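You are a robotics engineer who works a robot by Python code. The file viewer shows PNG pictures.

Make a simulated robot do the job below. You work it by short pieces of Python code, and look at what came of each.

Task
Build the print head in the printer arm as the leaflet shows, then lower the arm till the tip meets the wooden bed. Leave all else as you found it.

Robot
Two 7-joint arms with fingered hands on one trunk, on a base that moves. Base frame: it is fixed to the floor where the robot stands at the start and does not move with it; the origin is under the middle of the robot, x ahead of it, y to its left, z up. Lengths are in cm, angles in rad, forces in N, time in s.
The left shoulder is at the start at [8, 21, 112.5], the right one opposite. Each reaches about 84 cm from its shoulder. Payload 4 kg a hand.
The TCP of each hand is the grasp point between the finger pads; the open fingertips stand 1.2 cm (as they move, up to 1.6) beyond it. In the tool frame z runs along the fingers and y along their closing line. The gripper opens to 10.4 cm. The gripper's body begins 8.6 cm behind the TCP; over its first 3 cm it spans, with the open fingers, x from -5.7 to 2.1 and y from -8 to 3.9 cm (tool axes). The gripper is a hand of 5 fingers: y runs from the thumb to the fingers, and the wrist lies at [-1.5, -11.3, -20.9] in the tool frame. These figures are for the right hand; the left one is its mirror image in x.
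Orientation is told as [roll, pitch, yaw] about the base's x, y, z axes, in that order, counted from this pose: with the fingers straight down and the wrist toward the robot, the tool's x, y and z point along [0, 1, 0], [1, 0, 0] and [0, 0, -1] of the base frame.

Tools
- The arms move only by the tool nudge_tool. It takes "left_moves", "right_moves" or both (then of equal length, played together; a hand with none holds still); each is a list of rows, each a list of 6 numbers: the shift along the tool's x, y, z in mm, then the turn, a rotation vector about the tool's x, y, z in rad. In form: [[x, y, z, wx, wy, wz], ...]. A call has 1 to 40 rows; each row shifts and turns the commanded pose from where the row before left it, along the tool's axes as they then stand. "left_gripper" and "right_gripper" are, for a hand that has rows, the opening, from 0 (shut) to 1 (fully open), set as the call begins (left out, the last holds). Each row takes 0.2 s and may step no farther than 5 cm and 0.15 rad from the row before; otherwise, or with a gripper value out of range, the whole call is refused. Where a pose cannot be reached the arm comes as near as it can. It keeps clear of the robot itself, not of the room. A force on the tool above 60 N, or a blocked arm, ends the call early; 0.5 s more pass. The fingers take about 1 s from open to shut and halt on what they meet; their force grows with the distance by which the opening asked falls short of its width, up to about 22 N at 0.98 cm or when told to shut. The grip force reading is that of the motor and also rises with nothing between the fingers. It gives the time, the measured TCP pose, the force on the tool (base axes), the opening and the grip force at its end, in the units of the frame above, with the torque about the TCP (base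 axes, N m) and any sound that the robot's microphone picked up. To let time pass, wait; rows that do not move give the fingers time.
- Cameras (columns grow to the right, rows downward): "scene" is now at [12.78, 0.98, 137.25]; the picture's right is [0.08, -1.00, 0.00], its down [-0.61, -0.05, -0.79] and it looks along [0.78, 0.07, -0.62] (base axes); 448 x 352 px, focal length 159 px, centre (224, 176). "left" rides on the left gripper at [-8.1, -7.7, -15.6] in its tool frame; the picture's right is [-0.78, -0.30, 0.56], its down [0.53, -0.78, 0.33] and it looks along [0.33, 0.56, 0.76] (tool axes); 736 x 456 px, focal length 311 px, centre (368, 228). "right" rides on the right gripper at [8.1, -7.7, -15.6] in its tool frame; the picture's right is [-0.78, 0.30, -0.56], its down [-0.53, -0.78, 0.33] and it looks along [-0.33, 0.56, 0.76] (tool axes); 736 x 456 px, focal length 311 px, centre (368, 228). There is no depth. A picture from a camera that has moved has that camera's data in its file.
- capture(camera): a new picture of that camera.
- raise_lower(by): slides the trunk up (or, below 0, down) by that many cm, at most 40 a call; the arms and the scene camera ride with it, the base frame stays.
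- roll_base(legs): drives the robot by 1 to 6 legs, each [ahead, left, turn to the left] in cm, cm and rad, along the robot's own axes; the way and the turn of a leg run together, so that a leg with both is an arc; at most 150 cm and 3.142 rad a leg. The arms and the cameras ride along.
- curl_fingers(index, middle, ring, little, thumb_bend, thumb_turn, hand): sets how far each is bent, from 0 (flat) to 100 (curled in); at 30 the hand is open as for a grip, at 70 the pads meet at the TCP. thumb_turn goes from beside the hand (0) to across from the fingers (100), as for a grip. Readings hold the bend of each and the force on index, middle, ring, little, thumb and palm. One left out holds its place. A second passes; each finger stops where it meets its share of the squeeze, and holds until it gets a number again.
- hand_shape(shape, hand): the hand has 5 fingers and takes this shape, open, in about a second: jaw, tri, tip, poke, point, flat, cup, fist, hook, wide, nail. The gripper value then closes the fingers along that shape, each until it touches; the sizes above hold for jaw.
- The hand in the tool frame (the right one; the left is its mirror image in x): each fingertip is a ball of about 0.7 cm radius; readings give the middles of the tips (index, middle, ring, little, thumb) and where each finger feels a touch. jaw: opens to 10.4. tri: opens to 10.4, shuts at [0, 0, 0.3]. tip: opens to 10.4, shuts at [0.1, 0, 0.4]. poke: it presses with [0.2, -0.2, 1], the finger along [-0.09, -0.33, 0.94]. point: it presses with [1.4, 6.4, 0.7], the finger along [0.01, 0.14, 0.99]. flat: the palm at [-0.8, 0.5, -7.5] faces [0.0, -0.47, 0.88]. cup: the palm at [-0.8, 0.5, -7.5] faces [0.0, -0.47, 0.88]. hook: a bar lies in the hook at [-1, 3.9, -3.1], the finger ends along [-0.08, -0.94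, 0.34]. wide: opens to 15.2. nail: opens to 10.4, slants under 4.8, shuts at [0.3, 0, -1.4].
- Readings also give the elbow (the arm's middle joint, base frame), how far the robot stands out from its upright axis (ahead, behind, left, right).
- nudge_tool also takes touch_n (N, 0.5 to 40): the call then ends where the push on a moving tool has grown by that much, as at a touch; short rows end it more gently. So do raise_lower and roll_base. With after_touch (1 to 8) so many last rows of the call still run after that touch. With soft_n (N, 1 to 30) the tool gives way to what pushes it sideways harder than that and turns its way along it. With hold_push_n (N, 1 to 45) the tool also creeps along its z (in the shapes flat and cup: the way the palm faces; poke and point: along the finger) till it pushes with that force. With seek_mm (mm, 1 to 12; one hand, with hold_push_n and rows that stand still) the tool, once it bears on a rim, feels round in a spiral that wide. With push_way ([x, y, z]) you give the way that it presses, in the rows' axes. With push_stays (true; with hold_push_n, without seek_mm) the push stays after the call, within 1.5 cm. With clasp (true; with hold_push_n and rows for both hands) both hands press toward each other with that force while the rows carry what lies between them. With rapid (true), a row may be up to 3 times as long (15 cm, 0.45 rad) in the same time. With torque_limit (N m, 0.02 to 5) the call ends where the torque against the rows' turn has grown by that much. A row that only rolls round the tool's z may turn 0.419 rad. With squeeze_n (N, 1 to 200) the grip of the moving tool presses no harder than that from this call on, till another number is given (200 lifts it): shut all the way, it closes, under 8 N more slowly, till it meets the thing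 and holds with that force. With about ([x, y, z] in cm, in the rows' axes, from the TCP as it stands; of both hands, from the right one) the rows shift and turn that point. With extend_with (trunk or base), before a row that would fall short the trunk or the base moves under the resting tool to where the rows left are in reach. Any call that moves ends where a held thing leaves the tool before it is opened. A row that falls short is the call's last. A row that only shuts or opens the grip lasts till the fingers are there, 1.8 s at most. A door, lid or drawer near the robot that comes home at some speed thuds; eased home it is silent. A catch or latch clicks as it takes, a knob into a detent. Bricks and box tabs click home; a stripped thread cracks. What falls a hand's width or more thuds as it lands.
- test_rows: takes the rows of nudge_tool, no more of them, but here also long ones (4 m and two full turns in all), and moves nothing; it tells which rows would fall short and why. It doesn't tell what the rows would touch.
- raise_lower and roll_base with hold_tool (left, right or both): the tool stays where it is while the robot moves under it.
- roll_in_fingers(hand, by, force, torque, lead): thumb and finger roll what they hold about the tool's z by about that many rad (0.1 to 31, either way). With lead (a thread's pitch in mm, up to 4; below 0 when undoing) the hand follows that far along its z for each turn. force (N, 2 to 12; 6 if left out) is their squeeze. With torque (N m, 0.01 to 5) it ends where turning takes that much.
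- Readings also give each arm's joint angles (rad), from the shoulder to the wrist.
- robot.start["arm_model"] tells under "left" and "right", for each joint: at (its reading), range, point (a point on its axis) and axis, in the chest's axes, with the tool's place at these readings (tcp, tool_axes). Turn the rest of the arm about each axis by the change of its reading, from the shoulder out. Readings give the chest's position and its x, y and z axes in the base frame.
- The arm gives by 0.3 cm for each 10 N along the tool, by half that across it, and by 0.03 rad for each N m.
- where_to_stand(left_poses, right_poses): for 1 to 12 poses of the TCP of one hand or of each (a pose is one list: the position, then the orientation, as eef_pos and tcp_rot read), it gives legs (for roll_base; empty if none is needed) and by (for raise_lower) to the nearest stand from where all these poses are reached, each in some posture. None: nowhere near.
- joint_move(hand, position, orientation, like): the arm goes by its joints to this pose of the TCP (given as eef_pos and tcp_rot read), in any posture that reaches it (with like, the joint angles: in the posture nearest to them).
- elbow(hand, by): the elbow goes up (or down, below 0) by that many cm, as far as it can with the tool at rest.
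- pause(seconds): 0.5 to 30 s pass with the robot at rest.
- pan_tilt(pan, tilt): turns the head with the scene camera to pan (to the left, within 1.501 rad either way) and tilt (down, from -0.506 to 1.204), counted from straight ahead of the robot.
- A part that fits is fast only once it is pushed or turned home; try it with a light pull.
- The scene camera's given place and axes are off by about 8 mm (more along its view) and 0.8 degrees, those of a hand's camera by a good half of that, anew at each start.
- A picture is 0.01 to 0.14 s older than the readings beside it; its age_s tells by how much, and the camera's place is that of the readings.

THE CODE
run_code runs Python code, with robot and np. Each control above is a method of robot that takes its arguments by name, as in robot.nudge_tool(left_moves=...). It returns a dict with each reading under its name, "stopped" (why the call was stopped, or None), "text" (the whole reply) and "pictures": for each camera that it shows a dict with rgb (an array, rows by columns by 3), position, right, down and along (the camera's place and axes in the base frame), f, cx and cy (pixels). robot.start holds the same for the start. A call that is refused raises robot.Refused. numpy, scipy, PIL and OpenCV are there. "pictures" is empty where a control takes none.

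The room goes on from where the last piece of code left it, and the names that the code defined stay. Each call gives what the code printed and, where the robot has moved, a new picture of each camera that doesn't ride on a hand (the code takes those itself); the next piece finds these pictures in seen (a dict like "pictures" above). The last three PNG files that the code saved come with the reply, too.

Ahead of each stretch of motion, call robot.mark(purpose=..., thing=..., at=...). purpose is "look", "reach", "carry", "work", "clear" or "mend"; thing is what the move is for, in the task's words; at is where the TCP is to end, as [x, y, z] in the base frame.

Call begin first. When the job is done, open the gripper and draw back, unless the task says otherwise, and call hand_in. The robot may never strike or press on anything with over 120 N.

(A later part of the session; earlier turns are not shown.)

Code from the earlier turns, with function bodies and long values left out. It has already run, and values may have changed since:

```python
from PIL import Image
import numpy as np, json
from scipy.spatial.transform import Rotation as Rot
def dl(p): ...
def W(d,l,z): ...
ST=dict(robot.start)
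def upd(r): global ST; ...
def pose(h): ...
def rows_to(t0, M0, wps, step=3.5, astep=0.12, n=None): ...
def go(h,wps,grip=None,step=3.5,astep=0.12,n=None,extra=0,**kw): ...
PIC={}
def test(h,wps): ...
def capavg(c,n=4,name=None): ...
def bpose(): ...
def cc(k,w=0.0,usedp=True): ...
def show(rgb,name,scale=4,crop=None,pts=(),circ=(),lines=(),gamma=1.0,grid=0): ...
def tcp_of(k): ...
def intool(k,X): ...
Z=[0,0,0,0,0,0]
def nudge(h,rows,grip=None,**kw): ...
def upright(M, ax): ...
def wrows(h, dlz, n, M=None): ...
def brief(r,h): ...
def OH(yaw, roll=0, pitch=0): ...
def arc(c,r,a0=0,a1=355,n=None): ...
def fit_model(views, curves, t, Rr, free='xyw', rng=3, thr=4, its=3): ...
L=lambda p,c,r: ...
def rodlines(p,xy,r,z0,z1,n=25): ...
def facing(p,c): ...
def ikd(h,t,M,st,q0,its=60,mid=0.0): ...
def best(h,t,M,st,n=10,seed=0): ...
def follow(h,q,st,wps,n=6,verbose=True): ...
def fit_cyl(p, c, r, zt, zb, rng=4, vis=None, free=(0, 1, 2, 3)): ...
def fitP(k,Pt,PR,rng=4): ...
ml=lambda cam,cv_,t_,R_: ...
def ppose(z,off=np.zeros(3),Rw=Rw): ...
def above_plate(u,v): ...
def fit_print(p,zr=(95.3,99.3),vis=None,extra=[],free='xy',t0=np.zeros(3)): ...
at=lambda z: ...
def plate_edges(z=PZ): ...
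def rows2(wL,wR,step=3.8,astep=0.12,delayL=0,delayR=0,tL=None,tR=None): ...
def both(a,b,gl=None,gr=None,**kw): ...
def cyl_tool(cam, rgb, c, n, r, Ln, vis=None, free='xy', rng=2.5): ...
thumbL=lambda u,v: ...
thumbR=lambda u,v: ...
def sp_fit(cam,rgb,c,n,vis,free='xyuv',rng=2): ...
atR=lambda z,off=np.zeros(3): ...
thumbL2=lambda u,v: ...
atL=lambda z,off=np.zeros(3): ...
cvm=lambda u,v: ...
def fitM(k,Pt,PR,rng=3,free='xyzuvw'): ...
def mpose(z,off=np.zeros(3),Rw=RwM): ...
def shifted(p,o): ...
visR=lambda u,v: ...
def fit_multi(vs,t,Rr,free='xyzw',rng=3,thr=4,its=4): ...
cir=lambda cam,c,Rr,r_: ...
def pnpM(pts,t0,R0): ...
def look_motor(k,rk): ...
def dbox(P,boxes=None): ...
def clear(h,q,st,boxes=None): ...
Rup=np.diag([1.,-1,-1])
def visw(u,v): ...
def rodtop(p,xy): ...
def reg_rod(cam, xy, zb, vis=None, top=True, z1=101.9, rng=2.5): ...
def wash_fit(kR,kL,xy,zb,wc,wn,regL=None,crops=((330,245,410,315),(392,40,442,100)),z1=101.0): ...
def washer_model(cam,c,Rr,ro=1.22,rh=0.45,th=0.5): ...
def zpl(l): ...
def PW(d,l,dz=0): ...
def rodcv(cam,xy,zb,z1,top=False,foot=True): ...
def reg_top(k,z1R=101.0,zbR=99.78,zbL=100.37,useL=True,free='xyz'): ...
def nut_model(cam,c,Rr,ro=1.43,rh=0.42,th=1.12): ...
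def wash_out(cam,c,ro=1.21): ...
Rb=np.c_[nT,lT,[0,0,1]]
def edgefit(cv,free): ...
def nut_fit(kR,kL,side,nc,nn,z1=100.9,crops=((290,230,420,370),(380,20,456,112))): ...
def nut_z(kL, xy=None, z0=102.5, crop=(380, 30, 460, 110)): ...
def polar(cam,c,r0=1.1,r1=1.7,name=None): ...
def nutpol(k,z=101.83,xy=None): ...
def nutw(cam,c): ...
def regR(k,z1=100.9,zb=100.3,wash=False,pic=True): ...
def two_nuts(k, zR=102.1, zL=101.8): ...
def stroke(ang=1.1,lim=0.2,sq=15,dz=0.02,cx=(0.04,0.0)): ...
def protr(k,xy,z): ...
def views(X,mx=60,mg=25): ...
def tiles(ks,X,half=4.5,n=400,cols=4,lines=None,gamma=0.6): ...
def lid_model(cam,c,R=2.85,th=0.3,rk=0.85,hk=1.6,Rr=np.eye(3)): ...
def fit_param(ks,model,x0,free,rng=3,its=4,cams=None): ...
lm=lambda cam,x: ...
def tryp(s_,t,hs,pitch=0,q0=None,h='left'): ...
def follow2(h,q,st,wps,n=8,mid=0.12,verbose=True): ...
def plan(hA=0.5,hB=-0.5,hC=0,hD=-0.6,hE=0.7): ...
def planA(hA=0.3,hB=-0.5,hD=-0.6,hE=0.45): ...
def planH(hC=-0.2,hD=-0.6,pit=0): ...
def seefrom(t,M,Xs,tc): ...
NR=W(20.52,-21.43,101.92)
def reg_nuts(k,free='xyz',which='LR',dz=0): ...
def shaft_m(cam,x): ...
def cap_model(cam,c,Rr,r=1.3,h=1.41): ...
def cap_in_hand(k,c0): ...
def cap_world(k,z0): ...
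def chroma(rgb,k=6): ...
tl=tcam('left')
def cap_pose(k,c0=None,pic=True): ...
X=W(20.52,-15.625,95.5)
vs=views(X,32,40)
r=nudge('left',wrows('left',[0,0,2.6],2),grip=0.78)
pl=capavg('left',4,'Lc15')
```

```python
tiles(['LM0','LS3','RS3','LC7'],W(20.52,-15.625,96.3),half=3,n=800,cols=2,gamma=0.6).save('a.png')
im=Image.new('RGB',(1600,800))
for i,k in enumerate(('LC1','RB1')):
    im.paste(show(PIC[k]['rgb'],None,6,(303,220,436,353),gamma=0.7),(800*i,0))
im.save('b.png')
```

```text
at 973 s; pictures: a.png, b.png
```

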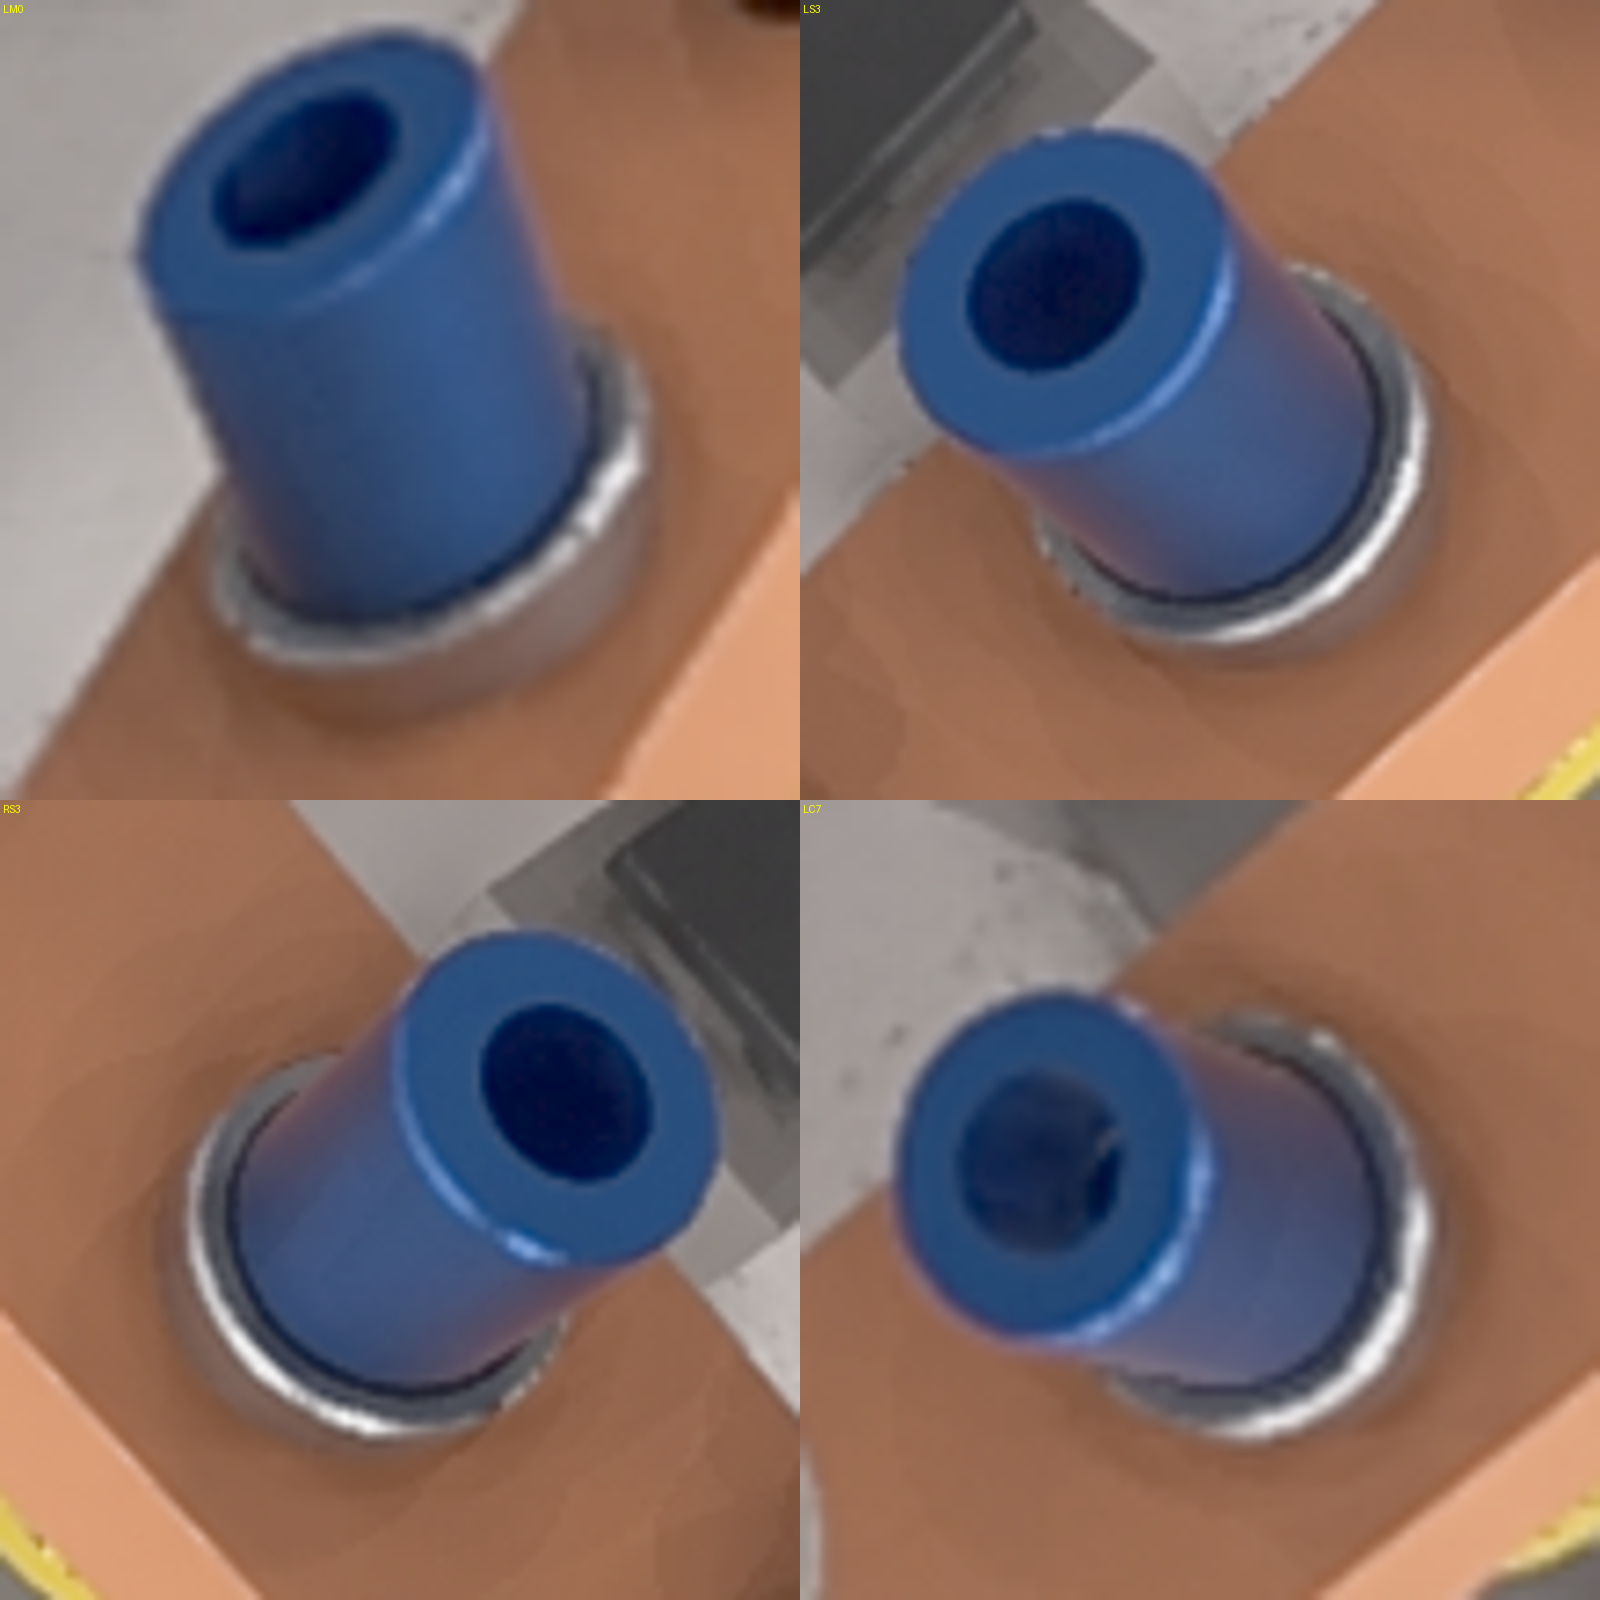

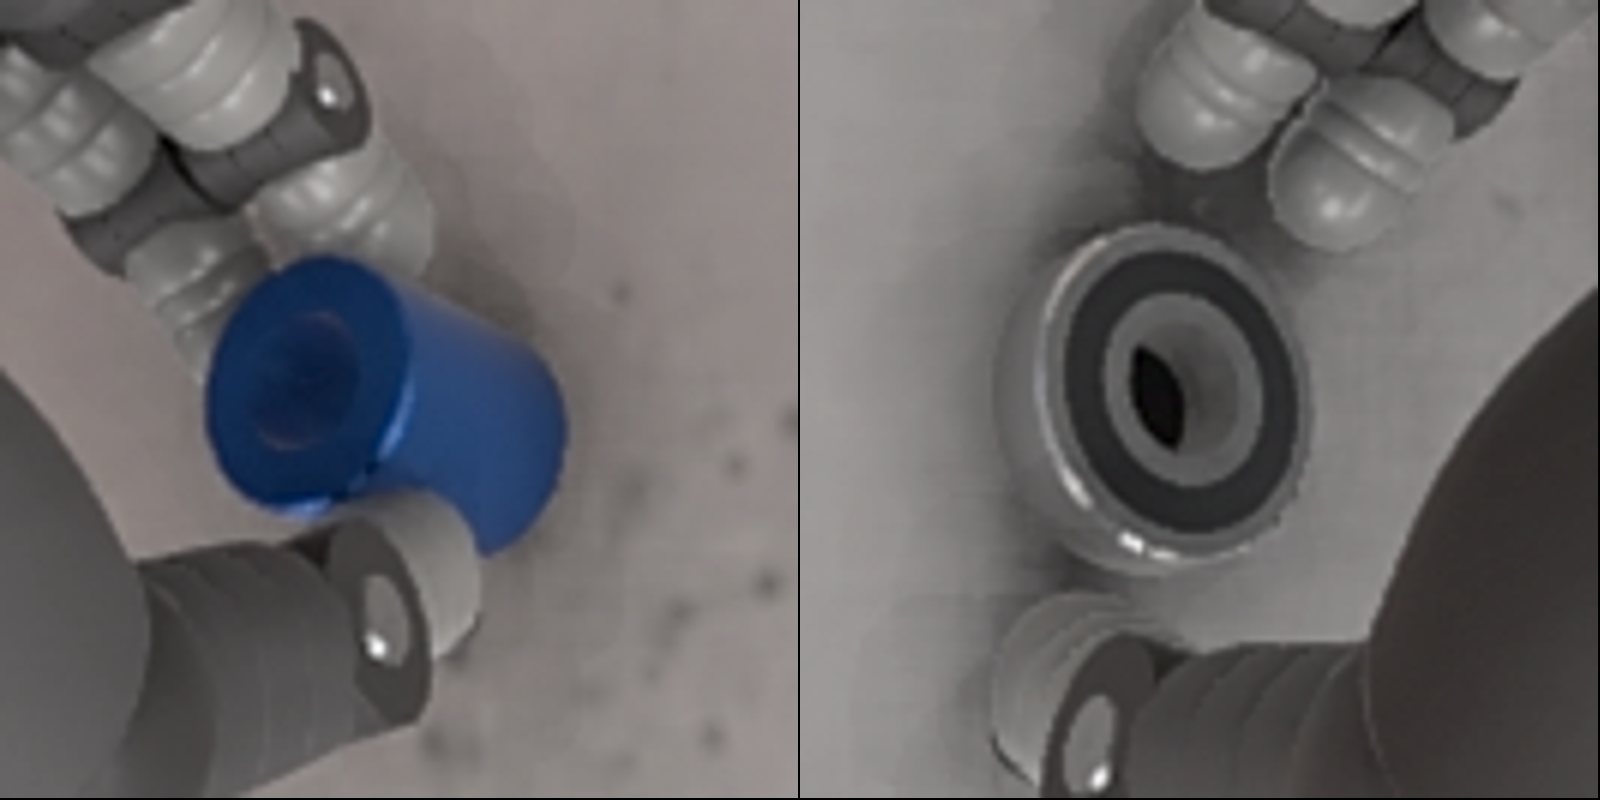

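```python
HOP=W(57.61,-4.84,82.7)
robot.mark(purpose='reach',thing='orange hopper',at=[float(x) for x in W(57.6,-4.84,81.3)])
r=upd(robot.roll_base(legs=[[0,0,-0.79]],hold_tool='left'));print(r['stopped'],np.round(bpose(),3),r['stands out']);brief(r,'left');brief(r,'right')
st=(*bpose(),ST['chest position'][2]);MC=OH(-0.15);tC=W(57.61,-4.84,81.3)
wps=[(W(28,-6,111),OH(-0.32)),(W(42,-2,108),OH(-0.22)),(W(53,-3,99),MC),(tC+[0,0,9],MC),(tC+[0,0,4],MC)]
r=test('left',wps+[(tC,MC)])
q=np.array(ST['left_joint angles']);q,o=follow2('left',q,st,wps+[(tC,MC)],mid=0.05);print(clear('left',q,st))
```

```text
None [-30.72 -10.58  -0.33] [57.4, 27.0, 48.3, 43.9]
left stop:  | dlz [ 20.21 -15.67 109.53] rot [-0.005, 0.002, -0.409] F [-0.5, 0.9, -0.1] M [0.0, 0.01, 0.02] open 8.05 grip 0.1 t 975.6
   cut short : leg 1
right stop:  | dlz [ -7.76 -57.8   98.  ] rot [0.0, 0.0, -0.623] F [0.0, 0.2, -0.4] M [-0.02, 0.0, -0.01] open 4.12 grip 0.0 t 975.6
   cut short : leg 1
left hand would fall short: row 12, 13, 14, 16, 17 (row 12: joint 4 at its end (1 is at the shoulder); short by 0.5 cm and 0.0 rad; no clear posture reaches the last pose from here; it does with the base 10.0 cm ahead and 0.0 to the left; with extend_with the robot looks for a place from which the rows are in reach)
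left fingertips at the last pose, as now bent (base frame): [[105.7, 32.6, 80.9], [105.3, 34.4, 80.9], [99.7, 34.8, 86.8], [99.2, 35.8, 87.5], [96.1, 31.5, 81.0]]
[ 28.  -6. 111.] err 0.0 mg 0.39 clr 13.8 [ 0.91  1.71 -1.15  1.62  1.31 -1.5   0.71] [  7.  25. 120.]
[ 42.  -2. 108.] err 0.0 mg 0.46 clr 16.3 [ 0.74  1.63 -1.19  1.06  1.18 -1.34  0.4 ] [ 10.  20. 118.]
[53. -3. 99.] err 0.01 mg 0.19 clr 8.6 [ 0.32  1.57 -1.12  0.23  1.09 -1.03  0.07] [ 13.   8. 116.]
[58. -5. 90.] err 3.04 mg 0.0 clr 2.0 [ 0.21  1.45 -1.05  0.03  1.04 -0.72  0.01] [ 13.   5. 112.]
[58. -5. 85.] err 3.61 mg 0.0 clr 1.2 [ 0.21  1.37 -1.01  0.03  0.99 -0.63  0.02] [ 12.   5. 110.]
[58. -5. 81.] err 4.31 mg 0.0 clr 0.4 [ 0.21  1.3  -0.97  0.03  0.94 -0.55  0.02] [ 12.   5. 108.]
{'fore': np.float64(5.9), 'wrist': np.float64(5.9), 'cam': np.float64(0.4), 'elb': np.float64(9.8)}
at 976 s; pictures: scene
```

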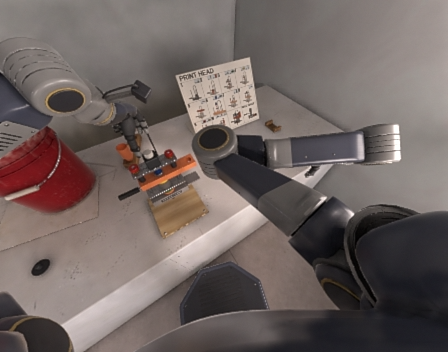

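```python
print('\n'.join(l_ for l_ in ST['text'].split('\n') if not l_.startswith(('right_'))))
for rows in ([[0,0,0,0,0,-0.1]]*6,):
    print(robot.test_rows(left_moves=rows)['text'])
# the poses for the hopper as they would lie from the turned stand, expressed for the base as it is now
def as_now(s_,t,M):
    b=bpose();c0=W(b[0],b[1],0);c1=W(s_[0],s_[1],0);Rz=Rot.from_euler('z',b[2]-s_[2]).as_matrix();return c0+Rz@(t-c1),Rz@M
s2=(-30.6,-10.7,-0.79)
for nm,seq in (('hopper',[(W(42,-2,108),OH(-0.4)),(W(53,-3,99),OH(-0.3)),(tC+[0,0,9],OH(-0.3)),(tC,OH(-0.3))]),('hopper0',[(W(42,-2,108),OH(-0.3)),(W(53,-3,99),OH(-0.1)),(tC+[0,0,9],OH(-0.1)),(tC,OH(-0.1))])):
    t,M=pose('left');rows=rows_to(t,M,[as_now(s2,*w) for w in seq],4.5,0.14);print(nm,len(rows),robot.test_rows(left_moves=rows)['text'][:330])
```

```text
time_s: 975.6
left_eef_pos: [69.57, 9.28, 109.53]
left_tcp_rot: [-0.005, 0.002, -0.051]
left_force: [-0.5, 0.9, -0.1]
left_moment: [0.0, 0.01, 0.02]
left_opening: 8.05
left_finger_force: 0.1
left_shape: tri
left_bend: [39.0, 39.0, 95.0, 96.0, 39.0, 99.0]
left_finger forces: [0.0, 0.0, 0.1, 0.1, 0.0, 0.0]
left_fingertips: [[-0.88, 4.7, 0.43], [0.91, 4.69, 0.35], [2.53, -0.7, -5.49], [3.58, -0.86, -6.2], [-0.02, -4.95, 0.29]]
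left_joint angles: [0.709, 1.782, -1.201, 1.801, 1.311, -1.541, 1.019]
left_elbow: [48.08, 38.52, 122.2]
trunk travel left (down, up): [-54.1, 29.9]
robot x, y, heading: [20.08, -3.79, 0.03]
stands out: [57.4, 27.0, 48.3, 43.9]
chest position: [20.43, -3.95, 116.72]
chest axes: [[0.9995, 0.0316, -0.0027], [-0.0316, 0.9995, -0.0002], [0.0027, 0.0003, 1.0]]
head pan, tilt: [-0.25, 0.949]
cut short: leg 1
every row is in reach
left fingertips at the last pose, as now bent (base frame): [[74.1, 10.9, 109.1], [73.2, 12.5, 109.1], [67.7, 11.1, 115.0], [67.0, 11.9, 115.7], [65.5, 6.7, 109.2]]
hopper 20 every row is in reach
left fingertips at the last pose, as now bent (base frame): [[80.6, 66.2, 80.8], [79.7, 67.8, 80.8], [74.2, 66.5, 86.7], [73.5, 67.3, 87.4], [71.8, 62.2, 80.9]]
hopper0 20 every row is in reach
left fingertips at the last pose, as now bent (base frame): [[80.2, 67.1, 80.8], [79.0, 68.4, 80.8], [73.9, 66.1, 86.7], [73.0, 66.8, 87.4], [72.4, 61.4, 80.9]]
at 976 s; pictures: scene
```

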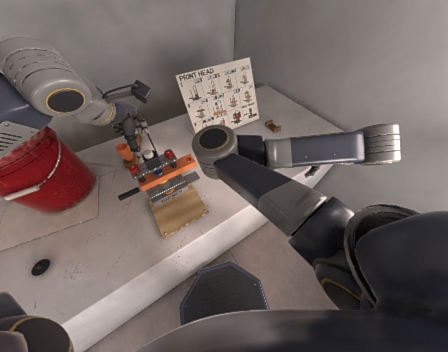

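```python
r=go('left',[(W(28,-6.5,111),OH(-0.45)),(W(42,-1.5,108),OH(-0.45))],step=3.8)
r=upd(robot.roll_base(legs=[[0,0,-0.46]],hold_tool='left'));print(r['stopped'],r.get('cut short'),np.round(bpose(),3),r['stands out']);brief(r,'left')
st=(*bpose(),ST['chest position'][2]);MC=OH(-0.15)
wps=[(W(53,-3,99),OH(-0.25)),(tC+[0,0,9],MC),(tC+[0,0,4],MC)]
r=test('left',wps+[(tC,MC)])
q=np.array(ST['left_joint angles']);q,o=follow2('left',q,st,wps+[(tC,MC)],mid=0.05);print(clear('left',q,st))
pl=capavg('left',4,'Lh0');cam=cc('Lh0',0.3);show(pl['rgb'],'a.png',2,None,gamma=0.8,lines=[L(cam,HOP,2.85)])
```

```text
left stop:  | dlz [ 42.09  -1.55 107.79] rot [0.0, 0.001, -0.448] F [-0.5, 0.0, -0.4] M [-0.02, -0.02, -0.01] open 8.05 grip 0.1 t 978.2
None None [-30.95 -10.79  -0.78] [51.9, 27.0, 64.7, 43.8]
left stop:  | dlz [ 42.05  -1.11 107.79] rot [-0.001, 0.0, -0.442] F [0.2, -0.5, 0.2] M [0.0, 0.02, -0.01] open 8.05 grip 0.1 t 982.3
every row is in reach
left fingertips at the last pose, as now bent (base frame): [[105.6, 32.6, 80.9], [105.3, 34.4, 80.9], [99.6, 34.8, 86.8], [99.2, 35.9, 87.5], [96.1, 31.5, 81.0]]
[53. -3. 99.] err 0.0 mg 0.37 clr 8.6 [ 1.2   1.43 -1.09  0.83  1.08 -1.17  0.08] [ 16.  12. 112.]
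[58. -5. 90.] err 0.0 mg 0.41 clr 5.3 [ 0.97  1.36 -1.04  0.44  0.98 -0.95  0.05] [ 18.   6. 110.]
[58. -5. 85.] err 0.0 mg 0.32 clr 5.5 [ 0.93  1.29 -0.99  0.35  0.94 -0.85 -0.  ] [ 17.   4. 107.]
[58. -5. 81.] err 0.01 mg 0.18 clr 5.5 [ 0.87  1.25 -0.93  0.22  0.94 -0.75 -0.09] [ 17.   3. 106.]
{'fore': np.float64(6.1), 'wrist': np.float64(7.0), 'cam': np.float64(5.5), 'elb': np.float64(6.0)}
at 982 s; pictures: scene, a.png
```

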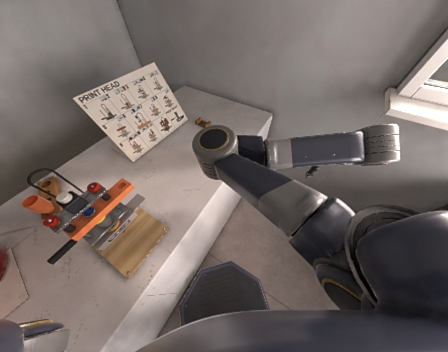

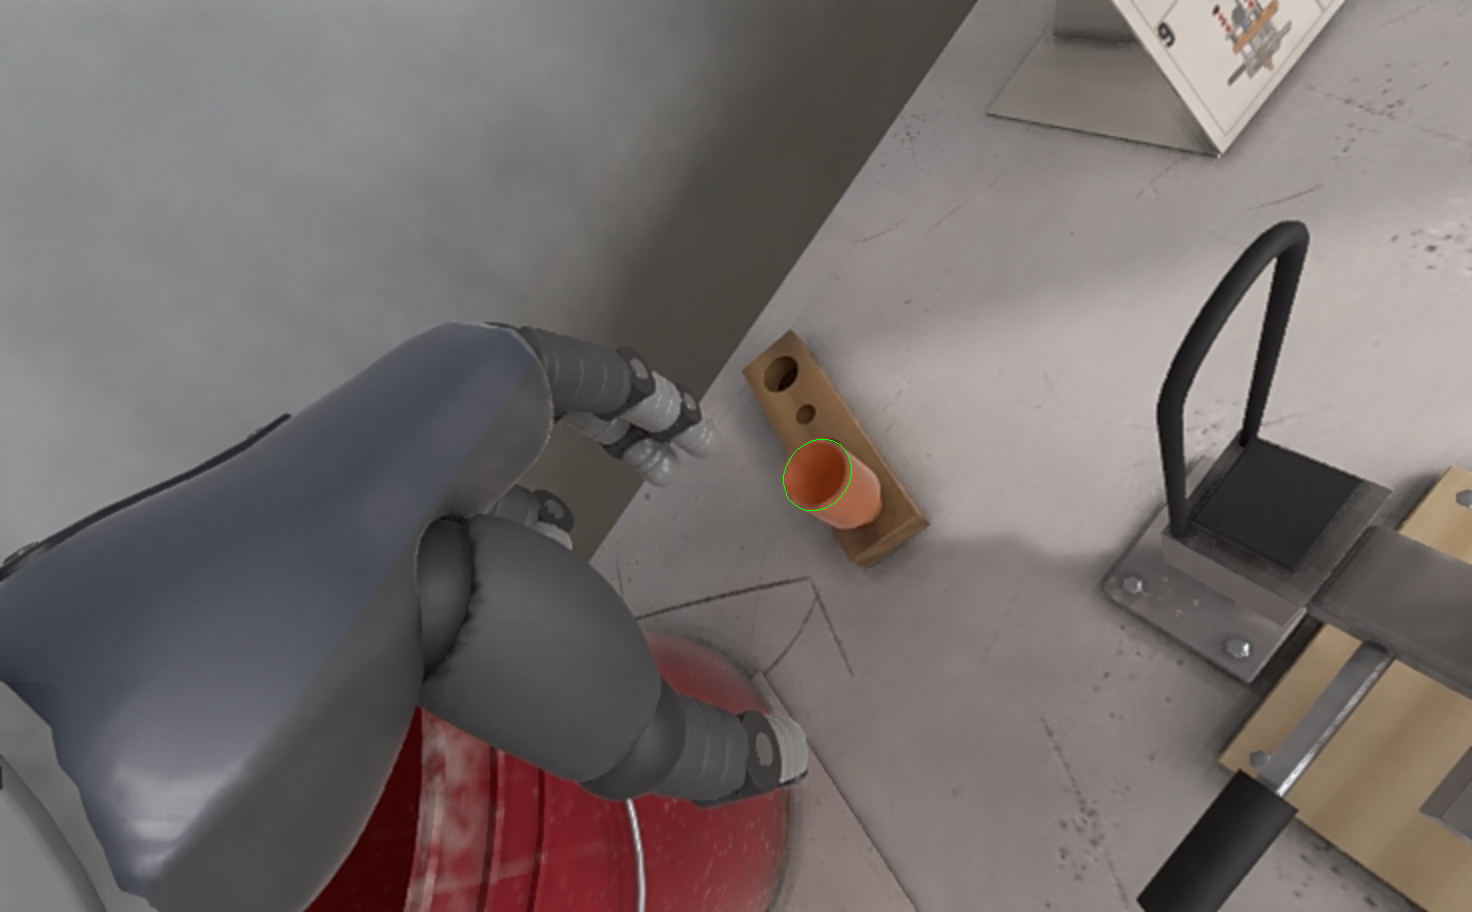

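```python
r=go('left',wps,step=3.5,extra=1);print(dl(np.array(r['left_elbow'])),r['chest position'])
pl=capavg('left',4,'Lh1');cam=cc('Lh1',0.3)
def hop_model(cam,c,Rr,R=2.85,ri=2.55,h=6.0):
    pm=dict(position=Rr.T@(cam['position']-c));a0=facing(pm,np.zeros(3))
    return [arc([0,0,-0.02],R-0.02,a0+100,a0+260,36),arc([0,0,0],ri,a0-80,a0+80,36),arc([0,0,-h],R,a0-75,a0+75,30)]+rodlines(pm,np.zeros(3),R,-h+0.3,-0.3,16)
hm=lambda cam,x:[(a+W(*x[:3]),b) for a,b in hop_model(cam,W(*x[:3]),np.eye(3),*x[3:])]
xh,e_,n_=fit_param(['Lh1','Lh0','LU2','Rn1p'],hm,[57.61,-4.84,82.7,2.85,2.55,6.0],[0,1,2,3,4,5],rng=3,its=5);print(xh.round(2),e_,n_)
cv_=hop_model(cam,W(*xh[:3]),np.eye(3),*xh[3:]);res=fit_model([(cam,cam['rgb'],None)],cv_,W(*xh[:3]),np.eye(3),free='xy',rng=4,its=4)
print(dl(res[0]),res[2:],'in tool',intool('Lh1',res[0]).round(2))
show(pl['rgb'],'a.png',5,(280,190,500,380),gamma=0.8,lines=ml(cam,cv_,res[0],res[1]))
```

```text
left stop:  | dlz [57.81 -4.7  85.13] rot [-0.001, -0.003, -0.152] F [-0.1, 0.6, 0.3] M [0.0, -0.02, 0.01] open 8.05 grip 0.0 t 985.5
[ 17.36   6.53 108.41] [20.44, -3.92, 116.96]
[57.6  -4.85 83.08  2.78  2.77  6.03] 0.25 413
[57.6  -4.84 83.08] (0.25, 131, [0.004, 0.004]) in tool [-0.21 -0.15  2.03]
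at 986 s; pictures: scene, a.png
```

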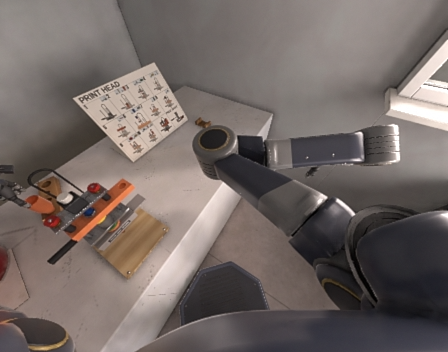

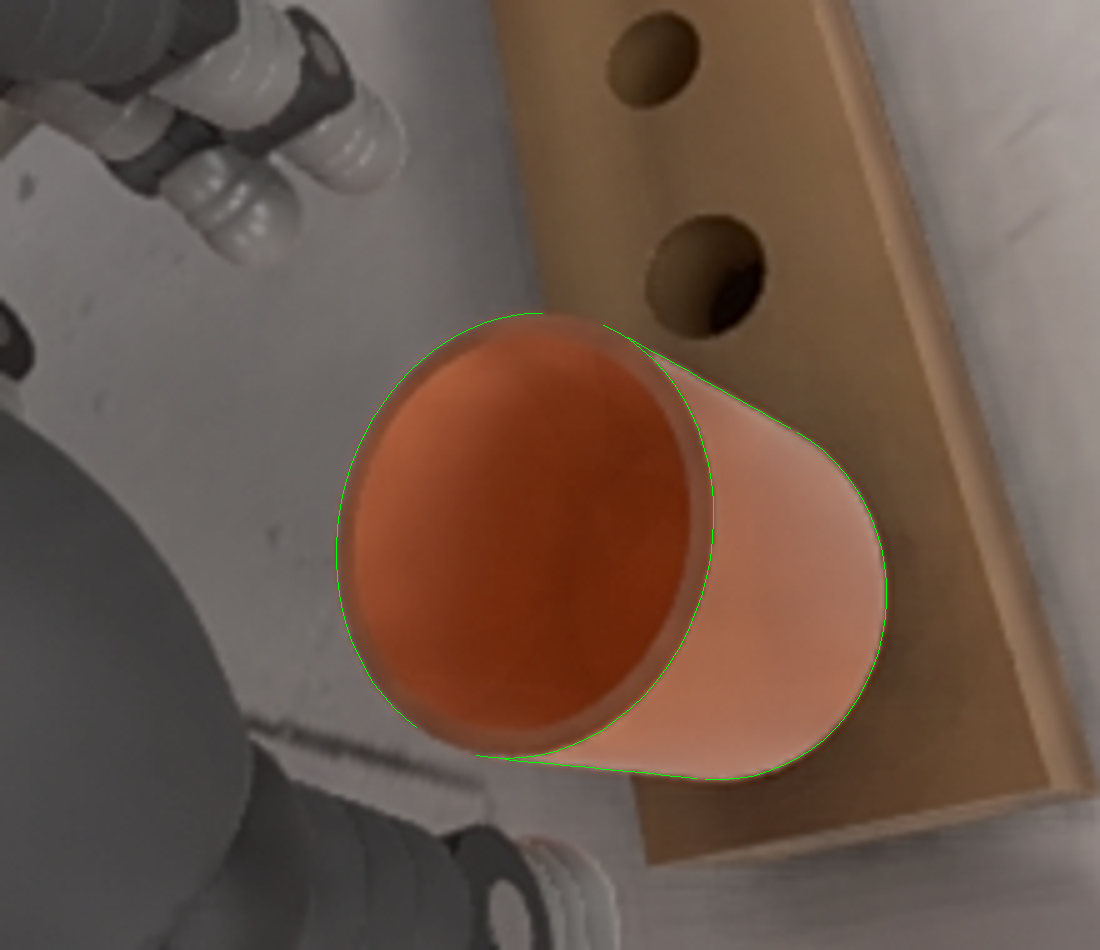

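```python
def hop_model(cam,c,Rr,R=2.78,ri=2.48,h=6.03):
    pm=dict(position=Rr.T@(cam['position']-c));a0=facing(pm,np.zeros(3))
    return [arc([0,0,-0.01],R-0.01,0,355,64),arc([0,0,0],ri,a0-80,a0+80,30),arc([0,0,-h],R,a0-75,a0+75,30)]+rodlines(pm,np.zeros(3),R,-h+0.3,-0.3,16)
r=nudge('left',[[-1.8,-1.8,12,0,0,0],[0,0,12.3,0,0,0],[0,0,12.3,0,0,0],Z])
pl=capavg('left',4,'Lh2');cam=cc('Lh2',0.3);HOP=W(57.6,-4.84,83.08)
res=fit_model([(cam,cam['rgb'],None)],hop_model(cam,HOP,np.eye(3)),HOP,np.eye(3),free='xy',rng=4,its=4);it=intool('Lh2',res[0]);print(res[2:],it.round(2))
def hop_in_hand(k,c0,free='xyzuv'):
    cv_=hop_model(tl,c0,Rup);res=fit_model([(tl,PIC[k]['rgb'],None)],cv_,c0,Rup,free=free,rng=4,its=6)
    print(k,'in hand',res[0].round(2),(-res[1][:,2]).round(3),res[2:4]);return res[0],-res[1][:,2],ml(tl,cv_,res[0],res[1])
hop_in_hand('Lh2',it)
if abs(it[0])<0.3 and abs(it[1])<0.4:
    r=nudge('left',[Z,Z],grip=0,squeeze_n=9)
    print(r['left_finger forces'],r.get('left_touch'))
    if r['left_opening']>4.5:
        robot.mark(purpose='carry',thing='orange hopper',at=[float(x) for x in W(20.5,-27,102.8)])
        r=nudge('left',wrows('left',[0,0,1.2],3)+wrows('left',[0,0,3.0],3),touch_n=6);print(r['left_finger forces'],r.get('left_touch'))
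pl=capavg('left',4,'Lh3');hc,hn,ln=hop_in_hand('Lh3',it)
show(pl['rgb'],'a.png',5,(280,190,500,380),gamma=0.8,lines=ln)
```

```text
left stop:  | dlz [57.51 -5.08 81.78] rot [-0.003, -0.003, -0.152] F [-0.1, -0.6, -0.6] M [-0.04, 0.0, 0.01] open 8.05 grip 0.1 t 986.6
(0.13, 138, [0.003, 0.003]) [ 0.16  0.08 -1.38]
Lh2 in hand [ 0.17  0.09 -1.36] [ 0.   -0.01  1.  ] (0.13, 140)
left stop:  | dlz [57.51 -5.07 81.76] rot [-0.001, -0.003, -0.152] F [-0.4, 0.1, 0.0] M [-0.03, 0.01, -0.01] open 4.8 grip 9.1 t 988.5
   left_mean force : [-0.07, 0.06, 0.03]
   left_touch : [[-0.65, 2.64, 0.41], [0.86, 2.78, 0.44], None, None, [0.05, -2.74, 0.27]]
[3.3, 4.4, 0.1, 0.1, 7.9, 0.0] [[-0.65, 2.64, 0.41], [0.86, 2.78, 0.44], None, None, [0.05, -2.74, 0.27]]
left stop:  | dlz [57.55 -4.83 85.88] rot [-0.003, -0.003, -0.152] F [-0.2, 0.0, -0.6] M [0.01, 0.01, -0.05] open 4.74 grip 8.1 t 990.8
   left_touch : [[-0.63, 2.45, 0.39], [0.75, 2.57, 0.34], None, None, [-0.02, -2.72, 0.31]]
[3.6, 4.9, 0.0, 0.0, 8.7, 0.0] [[-0.63, 2.45, 0.39], [0.75, 2.57, 0.34], None, None, [-0.02, -2.72, 0.31]]
Lh3 in hand [ 0.22 -0.04 -1.37] [-0.01  0.    1.  ] (0.13, 125)
at 991 s; pictures: scene, a.png
```

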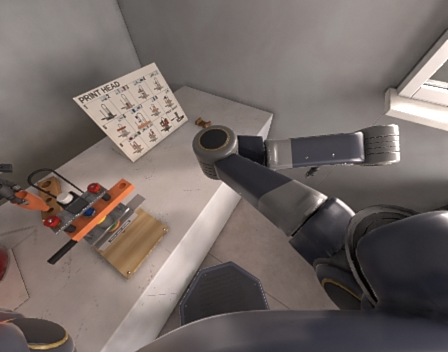

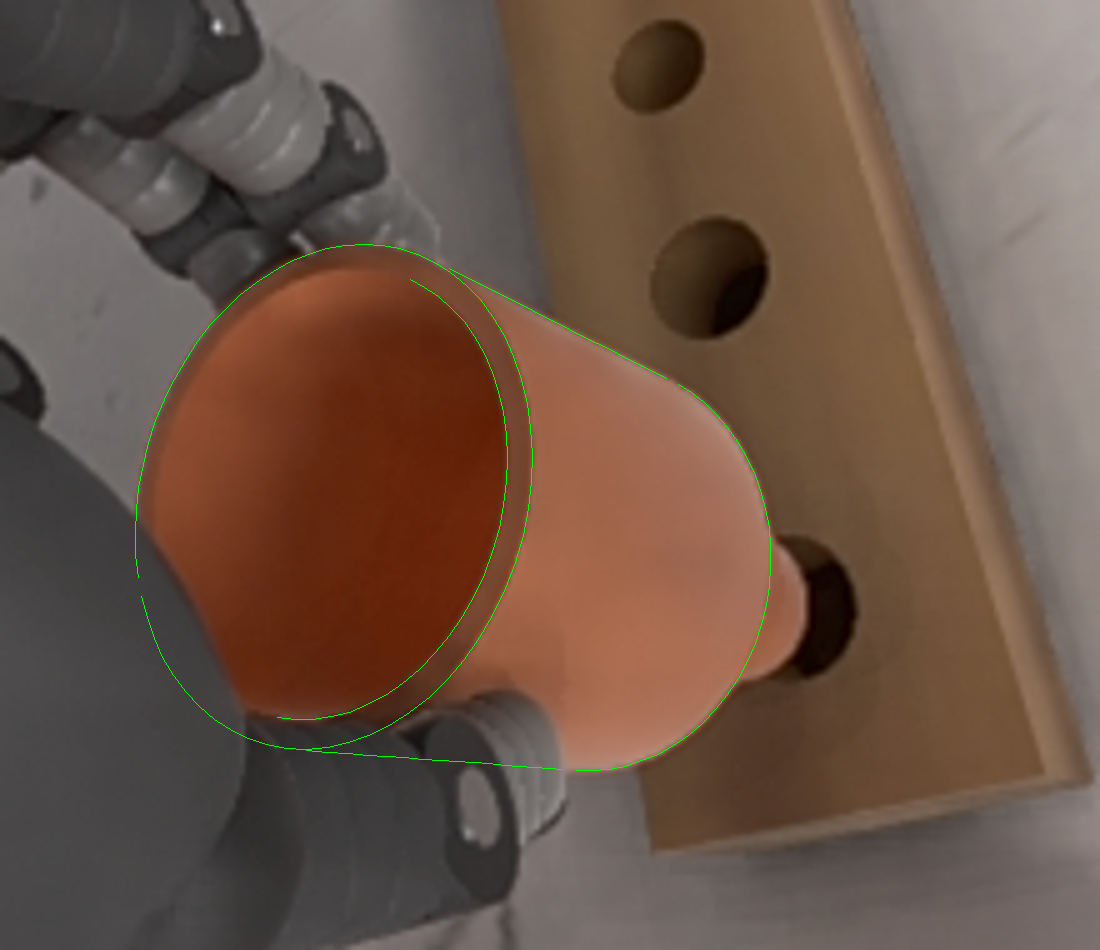

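```python
def sp_m(cam,x):
    c=hc+x[0]*hn;pm=dict(position=Rup.T@(cam['position']-c));a0=facing(pm,np.zeros(3))
    return [(a@Rup.T+c,b@Rup.T) for a,b in [arc([0,0,0],x[1],a0-60,a0+75,24)]]
tlp=dict(tl);tlp['rgb']=PIC['Lh3']['rgb']
for x0 in ([12,1.2],[11.6,1.2]):
    xs_,e_,n_=fit_param(None,sp_m,x0,[0],rng=4,cams=[tlp]);print(xs_,e_,n_)
xs_,e_,n_=fit_param(None,sp_m,xs_,[0,1],rng=2,cams=[tlp]);print(xs_,e_,n_)
show(tlp['rgb'],'a.png',12,(405,275,470,340),gamma=0.7,lines=ml(tl,sp_m(tl,xs_),np.zeros(3),np.eye(3)))
SOC=W(20.5,-26.98,94.64);LEN=12.0
MD=upright(OH(-0.5),hn);tD=SOC+[0,0,1.2]-MD@(hc+LEN*hn);print(dl(tD))
wps=[(W(56.5,-6,98),OH(-0.2)),(W(48,-21,108),OH(-0.45)),(W(37,-28.5,109),OH(-0.55)),(W(24,-28,108.5),MD),(tD+[0,0,1],MD),(tD,MD)]
r=test('left',wps+[(tD-[0,0,3.5],MD)])
q=np.array(ST['left_joint angles']);q,o=follow2('left',q,st,wps+[(tD-[0,0,3.5],MD)],mid=0.05);print(dl(np.array(ST['right_elbow'])))
```

```text
[11.21  1.2 ] 0.24 24
[11.21  1.2 ] 0.24 24
[11.15  1.22] 0.23 24
[ 20.43 -27.18 106.47]
every row is in reach
left fingertips at the last pose, as now bent (base frame): [[76.6, -2.9, 102.5], [77.0, -1.2, 102.5], [73.6, 0.8, 109.4], [73.8, 2.0, 110.0], [70.5, -1.2, 102.6]]
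[56. -6. 98.] err 0.0 mg 0.47 clr 4.5 [ 1.02  1.47 -1.09  0.57  1.07 -1.09  0.08] [ 18.   7. 113.]
[ 48. -21. 108.] err 0.0 mg 0.59 clr 8.6 [ 0.91  1.58 -1.03  0.89  1.07 -1.36  0.23] [ 19.   4. 116.]
[ 37. -28. 109.] err 0.0 mg 0.52 clr 12.2 [ 0.9   1.58 -1.09  1.29  1.09 -1.48  0.52] [ 19.   4. 116.]
[ 24. -28. 108.] err 0.0 mg 0.4 clr 13.0 [ 1.    1.69 -1.19  1.78  1.2  -1.6   1.  ] [ 18.   7. 120.]
[ 20. -27. 107.] err 0.0 mg 0.41 clr 12.0 [ 1.04  1.75 -1.23  1.91  1.26 -1.58  1.14] [ 17.   8. 121.]
[ 20. -27. 106.] err 0.0 mg 0.42 clr 11.1 [ 1.04  1.74 -1.26  1.93  1.24 -1.56  1.15] [ 17.   8. 121.]
[ 20. -27. 103.] err 0.0 mg 0.43 clr 7.9 [ 1.05  1.67 -1.35  1.97  1.15 -1.5   1.19] [ 18.   8. 119.]
[-11.08 -40.14 115.08]
at 991 s; pictures: scene, a.png
```

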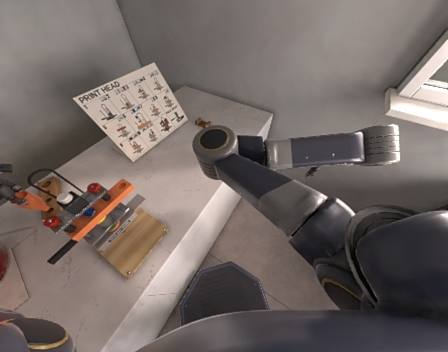

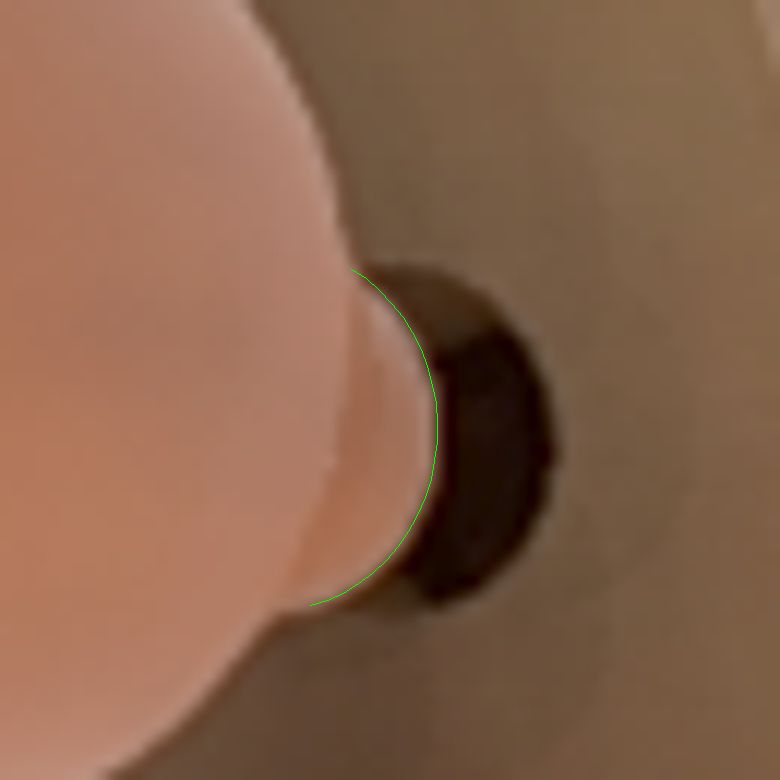

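```python
robot.mark(purpose='carry',thing='orange hopper',at=[float(x) for x in tD-[0,0,3.5]])
r=go('left',wps,step=3.0,extra=2);print(r['left_finger forces'],r.get('left_touch'))
def hop_fit(k,c0):
    cam=cc(k,0.3);t,M=tcp_of(k)
    cv_=hop_model(tl,c0,Rup)+[arc([0,0,-11.2],1.2,facing(dict(position=Rup.T@(tl['position']-c0)),np.zeros(3))-55,facing(dict(position=Rup.T@(tl['position']-c0)),np.zeros(3))+65,20)]
    res=fit_model([(tl,cam['rgb'],None)],cv_,c0,Rup,free='xyzuv',rng=3.5,its=6);c,n=res[0],-res[1][:,2]
    print('in hand',c.round(2),n.round(3),res[2:4],'top',dl(t+M@c),'tip',dl(t+M@(c+11.3*n)),'axis',((M@n)@Rb).round(3))
    return c,n,ml(tl,cv_,res[0],res[1])
pl=capavg('left',4,'Lh4');hc,hn,ln=hop_fit('Lh4',hc);cam=cc('Lh4',0.3)
OP=[W(18.03,-29.2,94.64),W(23.0,-29.2,94.64)]
show(pl['rgb'],'a.png',5,(290,210,540,420),gamma=0.8,lines=ln+[L(cam,SOC,1.27),L(cam,NR,1.43)])
```

```text
left stop:  | dlz [ 20.43 -27.42 106.28] rot [0.012, 0.003, -0.501] F [0.3, 0.0, -2.1] M [0.01, 0.0, -0.01] open 4.68 grip 8.9 t 996.9
   left_mean force : [0.14, -0.12, -0.52]
   left_touch : [[-0.75, 2.55, 0.37], [0.78, 2.68, 0.38], None, None, [0.09, -2.69, 0.29]]
[3.6, 4.9, 0.0, 0.1, 8.8, 0.1] [[-0.75, 2.55, 0.37], [0.78, 2.68, 0.38], None, None, [0.09, -2.69, 0.29]]
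in hand [ 0.24 -0.03 -1.34] [-0.02  0.01  1.  ] (0.13, 146) top [ 20.47 -27.09 107.62] tip [ 20.46 -27.25  96.32] axis [-0.   -0.01 -1.  ]
at 997 s; pictures: scene, a.png
```

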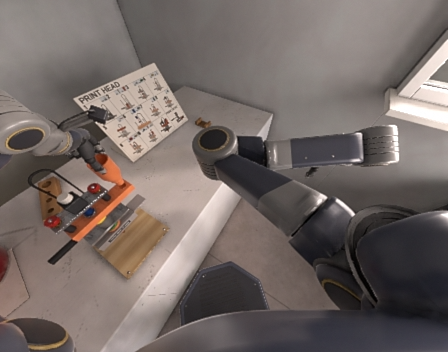

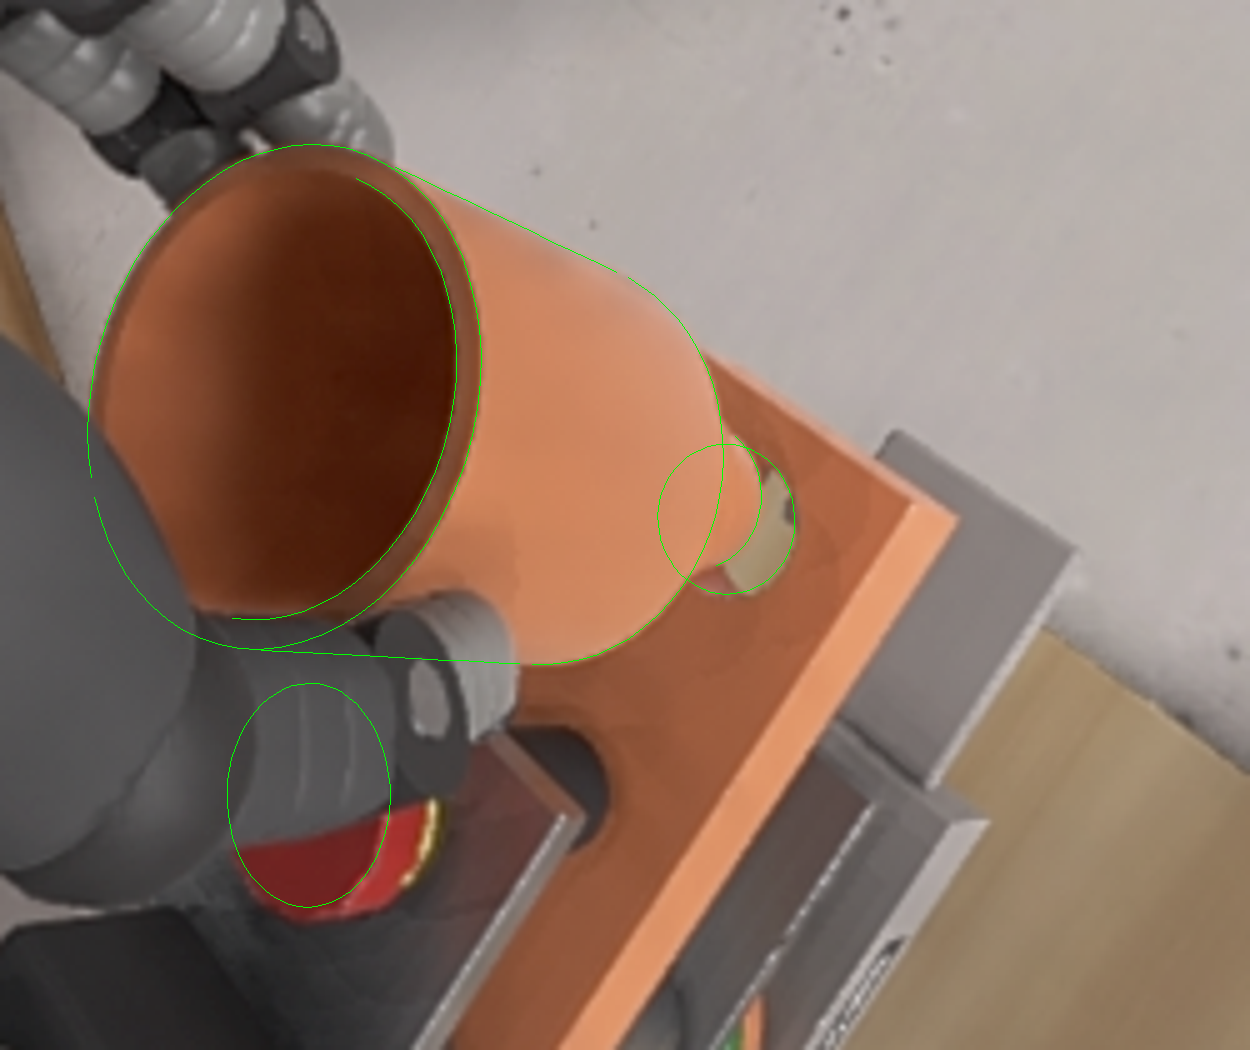

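```python
def soc_fit(k,z=94.64,a=(-35,75)):
    cam=cc(k,0.3);c=W(20.5,-26.98,z);a0=facing(cam,c)
    cv_=[arc([0,0,0],1.28,a0+a[0],a0+a[1],24),arc([0,0,0],1.28,a0-a[1],a0-a[0],24)]
    res=fit_model([(cam,cam['rgb'],None)],cv_,c,np.eye(3),free='xy',rng=2.5,its=5);print('socket',dl(res[0]),res[2:]);return res[0],ml(cam,cv_,res[0],res[1])
so,ln2=soc_fit('Lh4');t,M=tcp_of('Lh4');tip=t+M@(hc+11.3*hn);dd=(so-tip)@Rb;print(dd.round(2))
show(pl['rgb'],'b.png',14,(410,285,470,340),gamma=0.8,lines=ln+ln2)
r=nudge('left',wrows('left',[dd[0],dd[1]*0.85,-1.1],2)+[Z])
pl=capavg('left',4,'Lh5');hc,hn,ln=hop_fit('Lh5',hc);so,ln2=soc_fit('Lh5',a=(-25,55));t,M=tcp_of('Lh5');tip=t+M@(hc+11.3*hn);dd=(so-tip)@Rb;print(dd.round(2))
show(pl['rgb'],'a.png',14,(410,285,470,340),gamma=0.8,lines=ln+ln2)
```

```text
socket [ 20.46 -26.93  94.64] (0.13, 41, [0.007, 0.01])
[-0.    0.32 -1.68]
left stop:  | dlz [ 20.46 -27.09 105.1 ] rot [0.012, 0.003, -0.501] F [0.2, 0.2, -0.8] M [-0.03, -0.02, 0.0] open 4.68 grip 9.9 t 997.7
   left_touch : [[-0.73, 2.54, 0.39], [0.77, 2.66, 0.47], None, None, [0.08, -2.69, 0.32]]
in hand [ 0.23 -0.02 -1.34] [-0.03  0.01  1.  ] (0.13, 140) top [ 20.52 -26.88 106.54] tip [ 20.51 -27.05  95.24] axis [-0.   -0.01 -1.  ]
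socket [ 20.52 -26.99  94.64] (0.12, 39, [0.007, 0.01])
[ 0.01  0.06 -0.6 ]
at 998 s; pictures: scene, b.png, a.png
```

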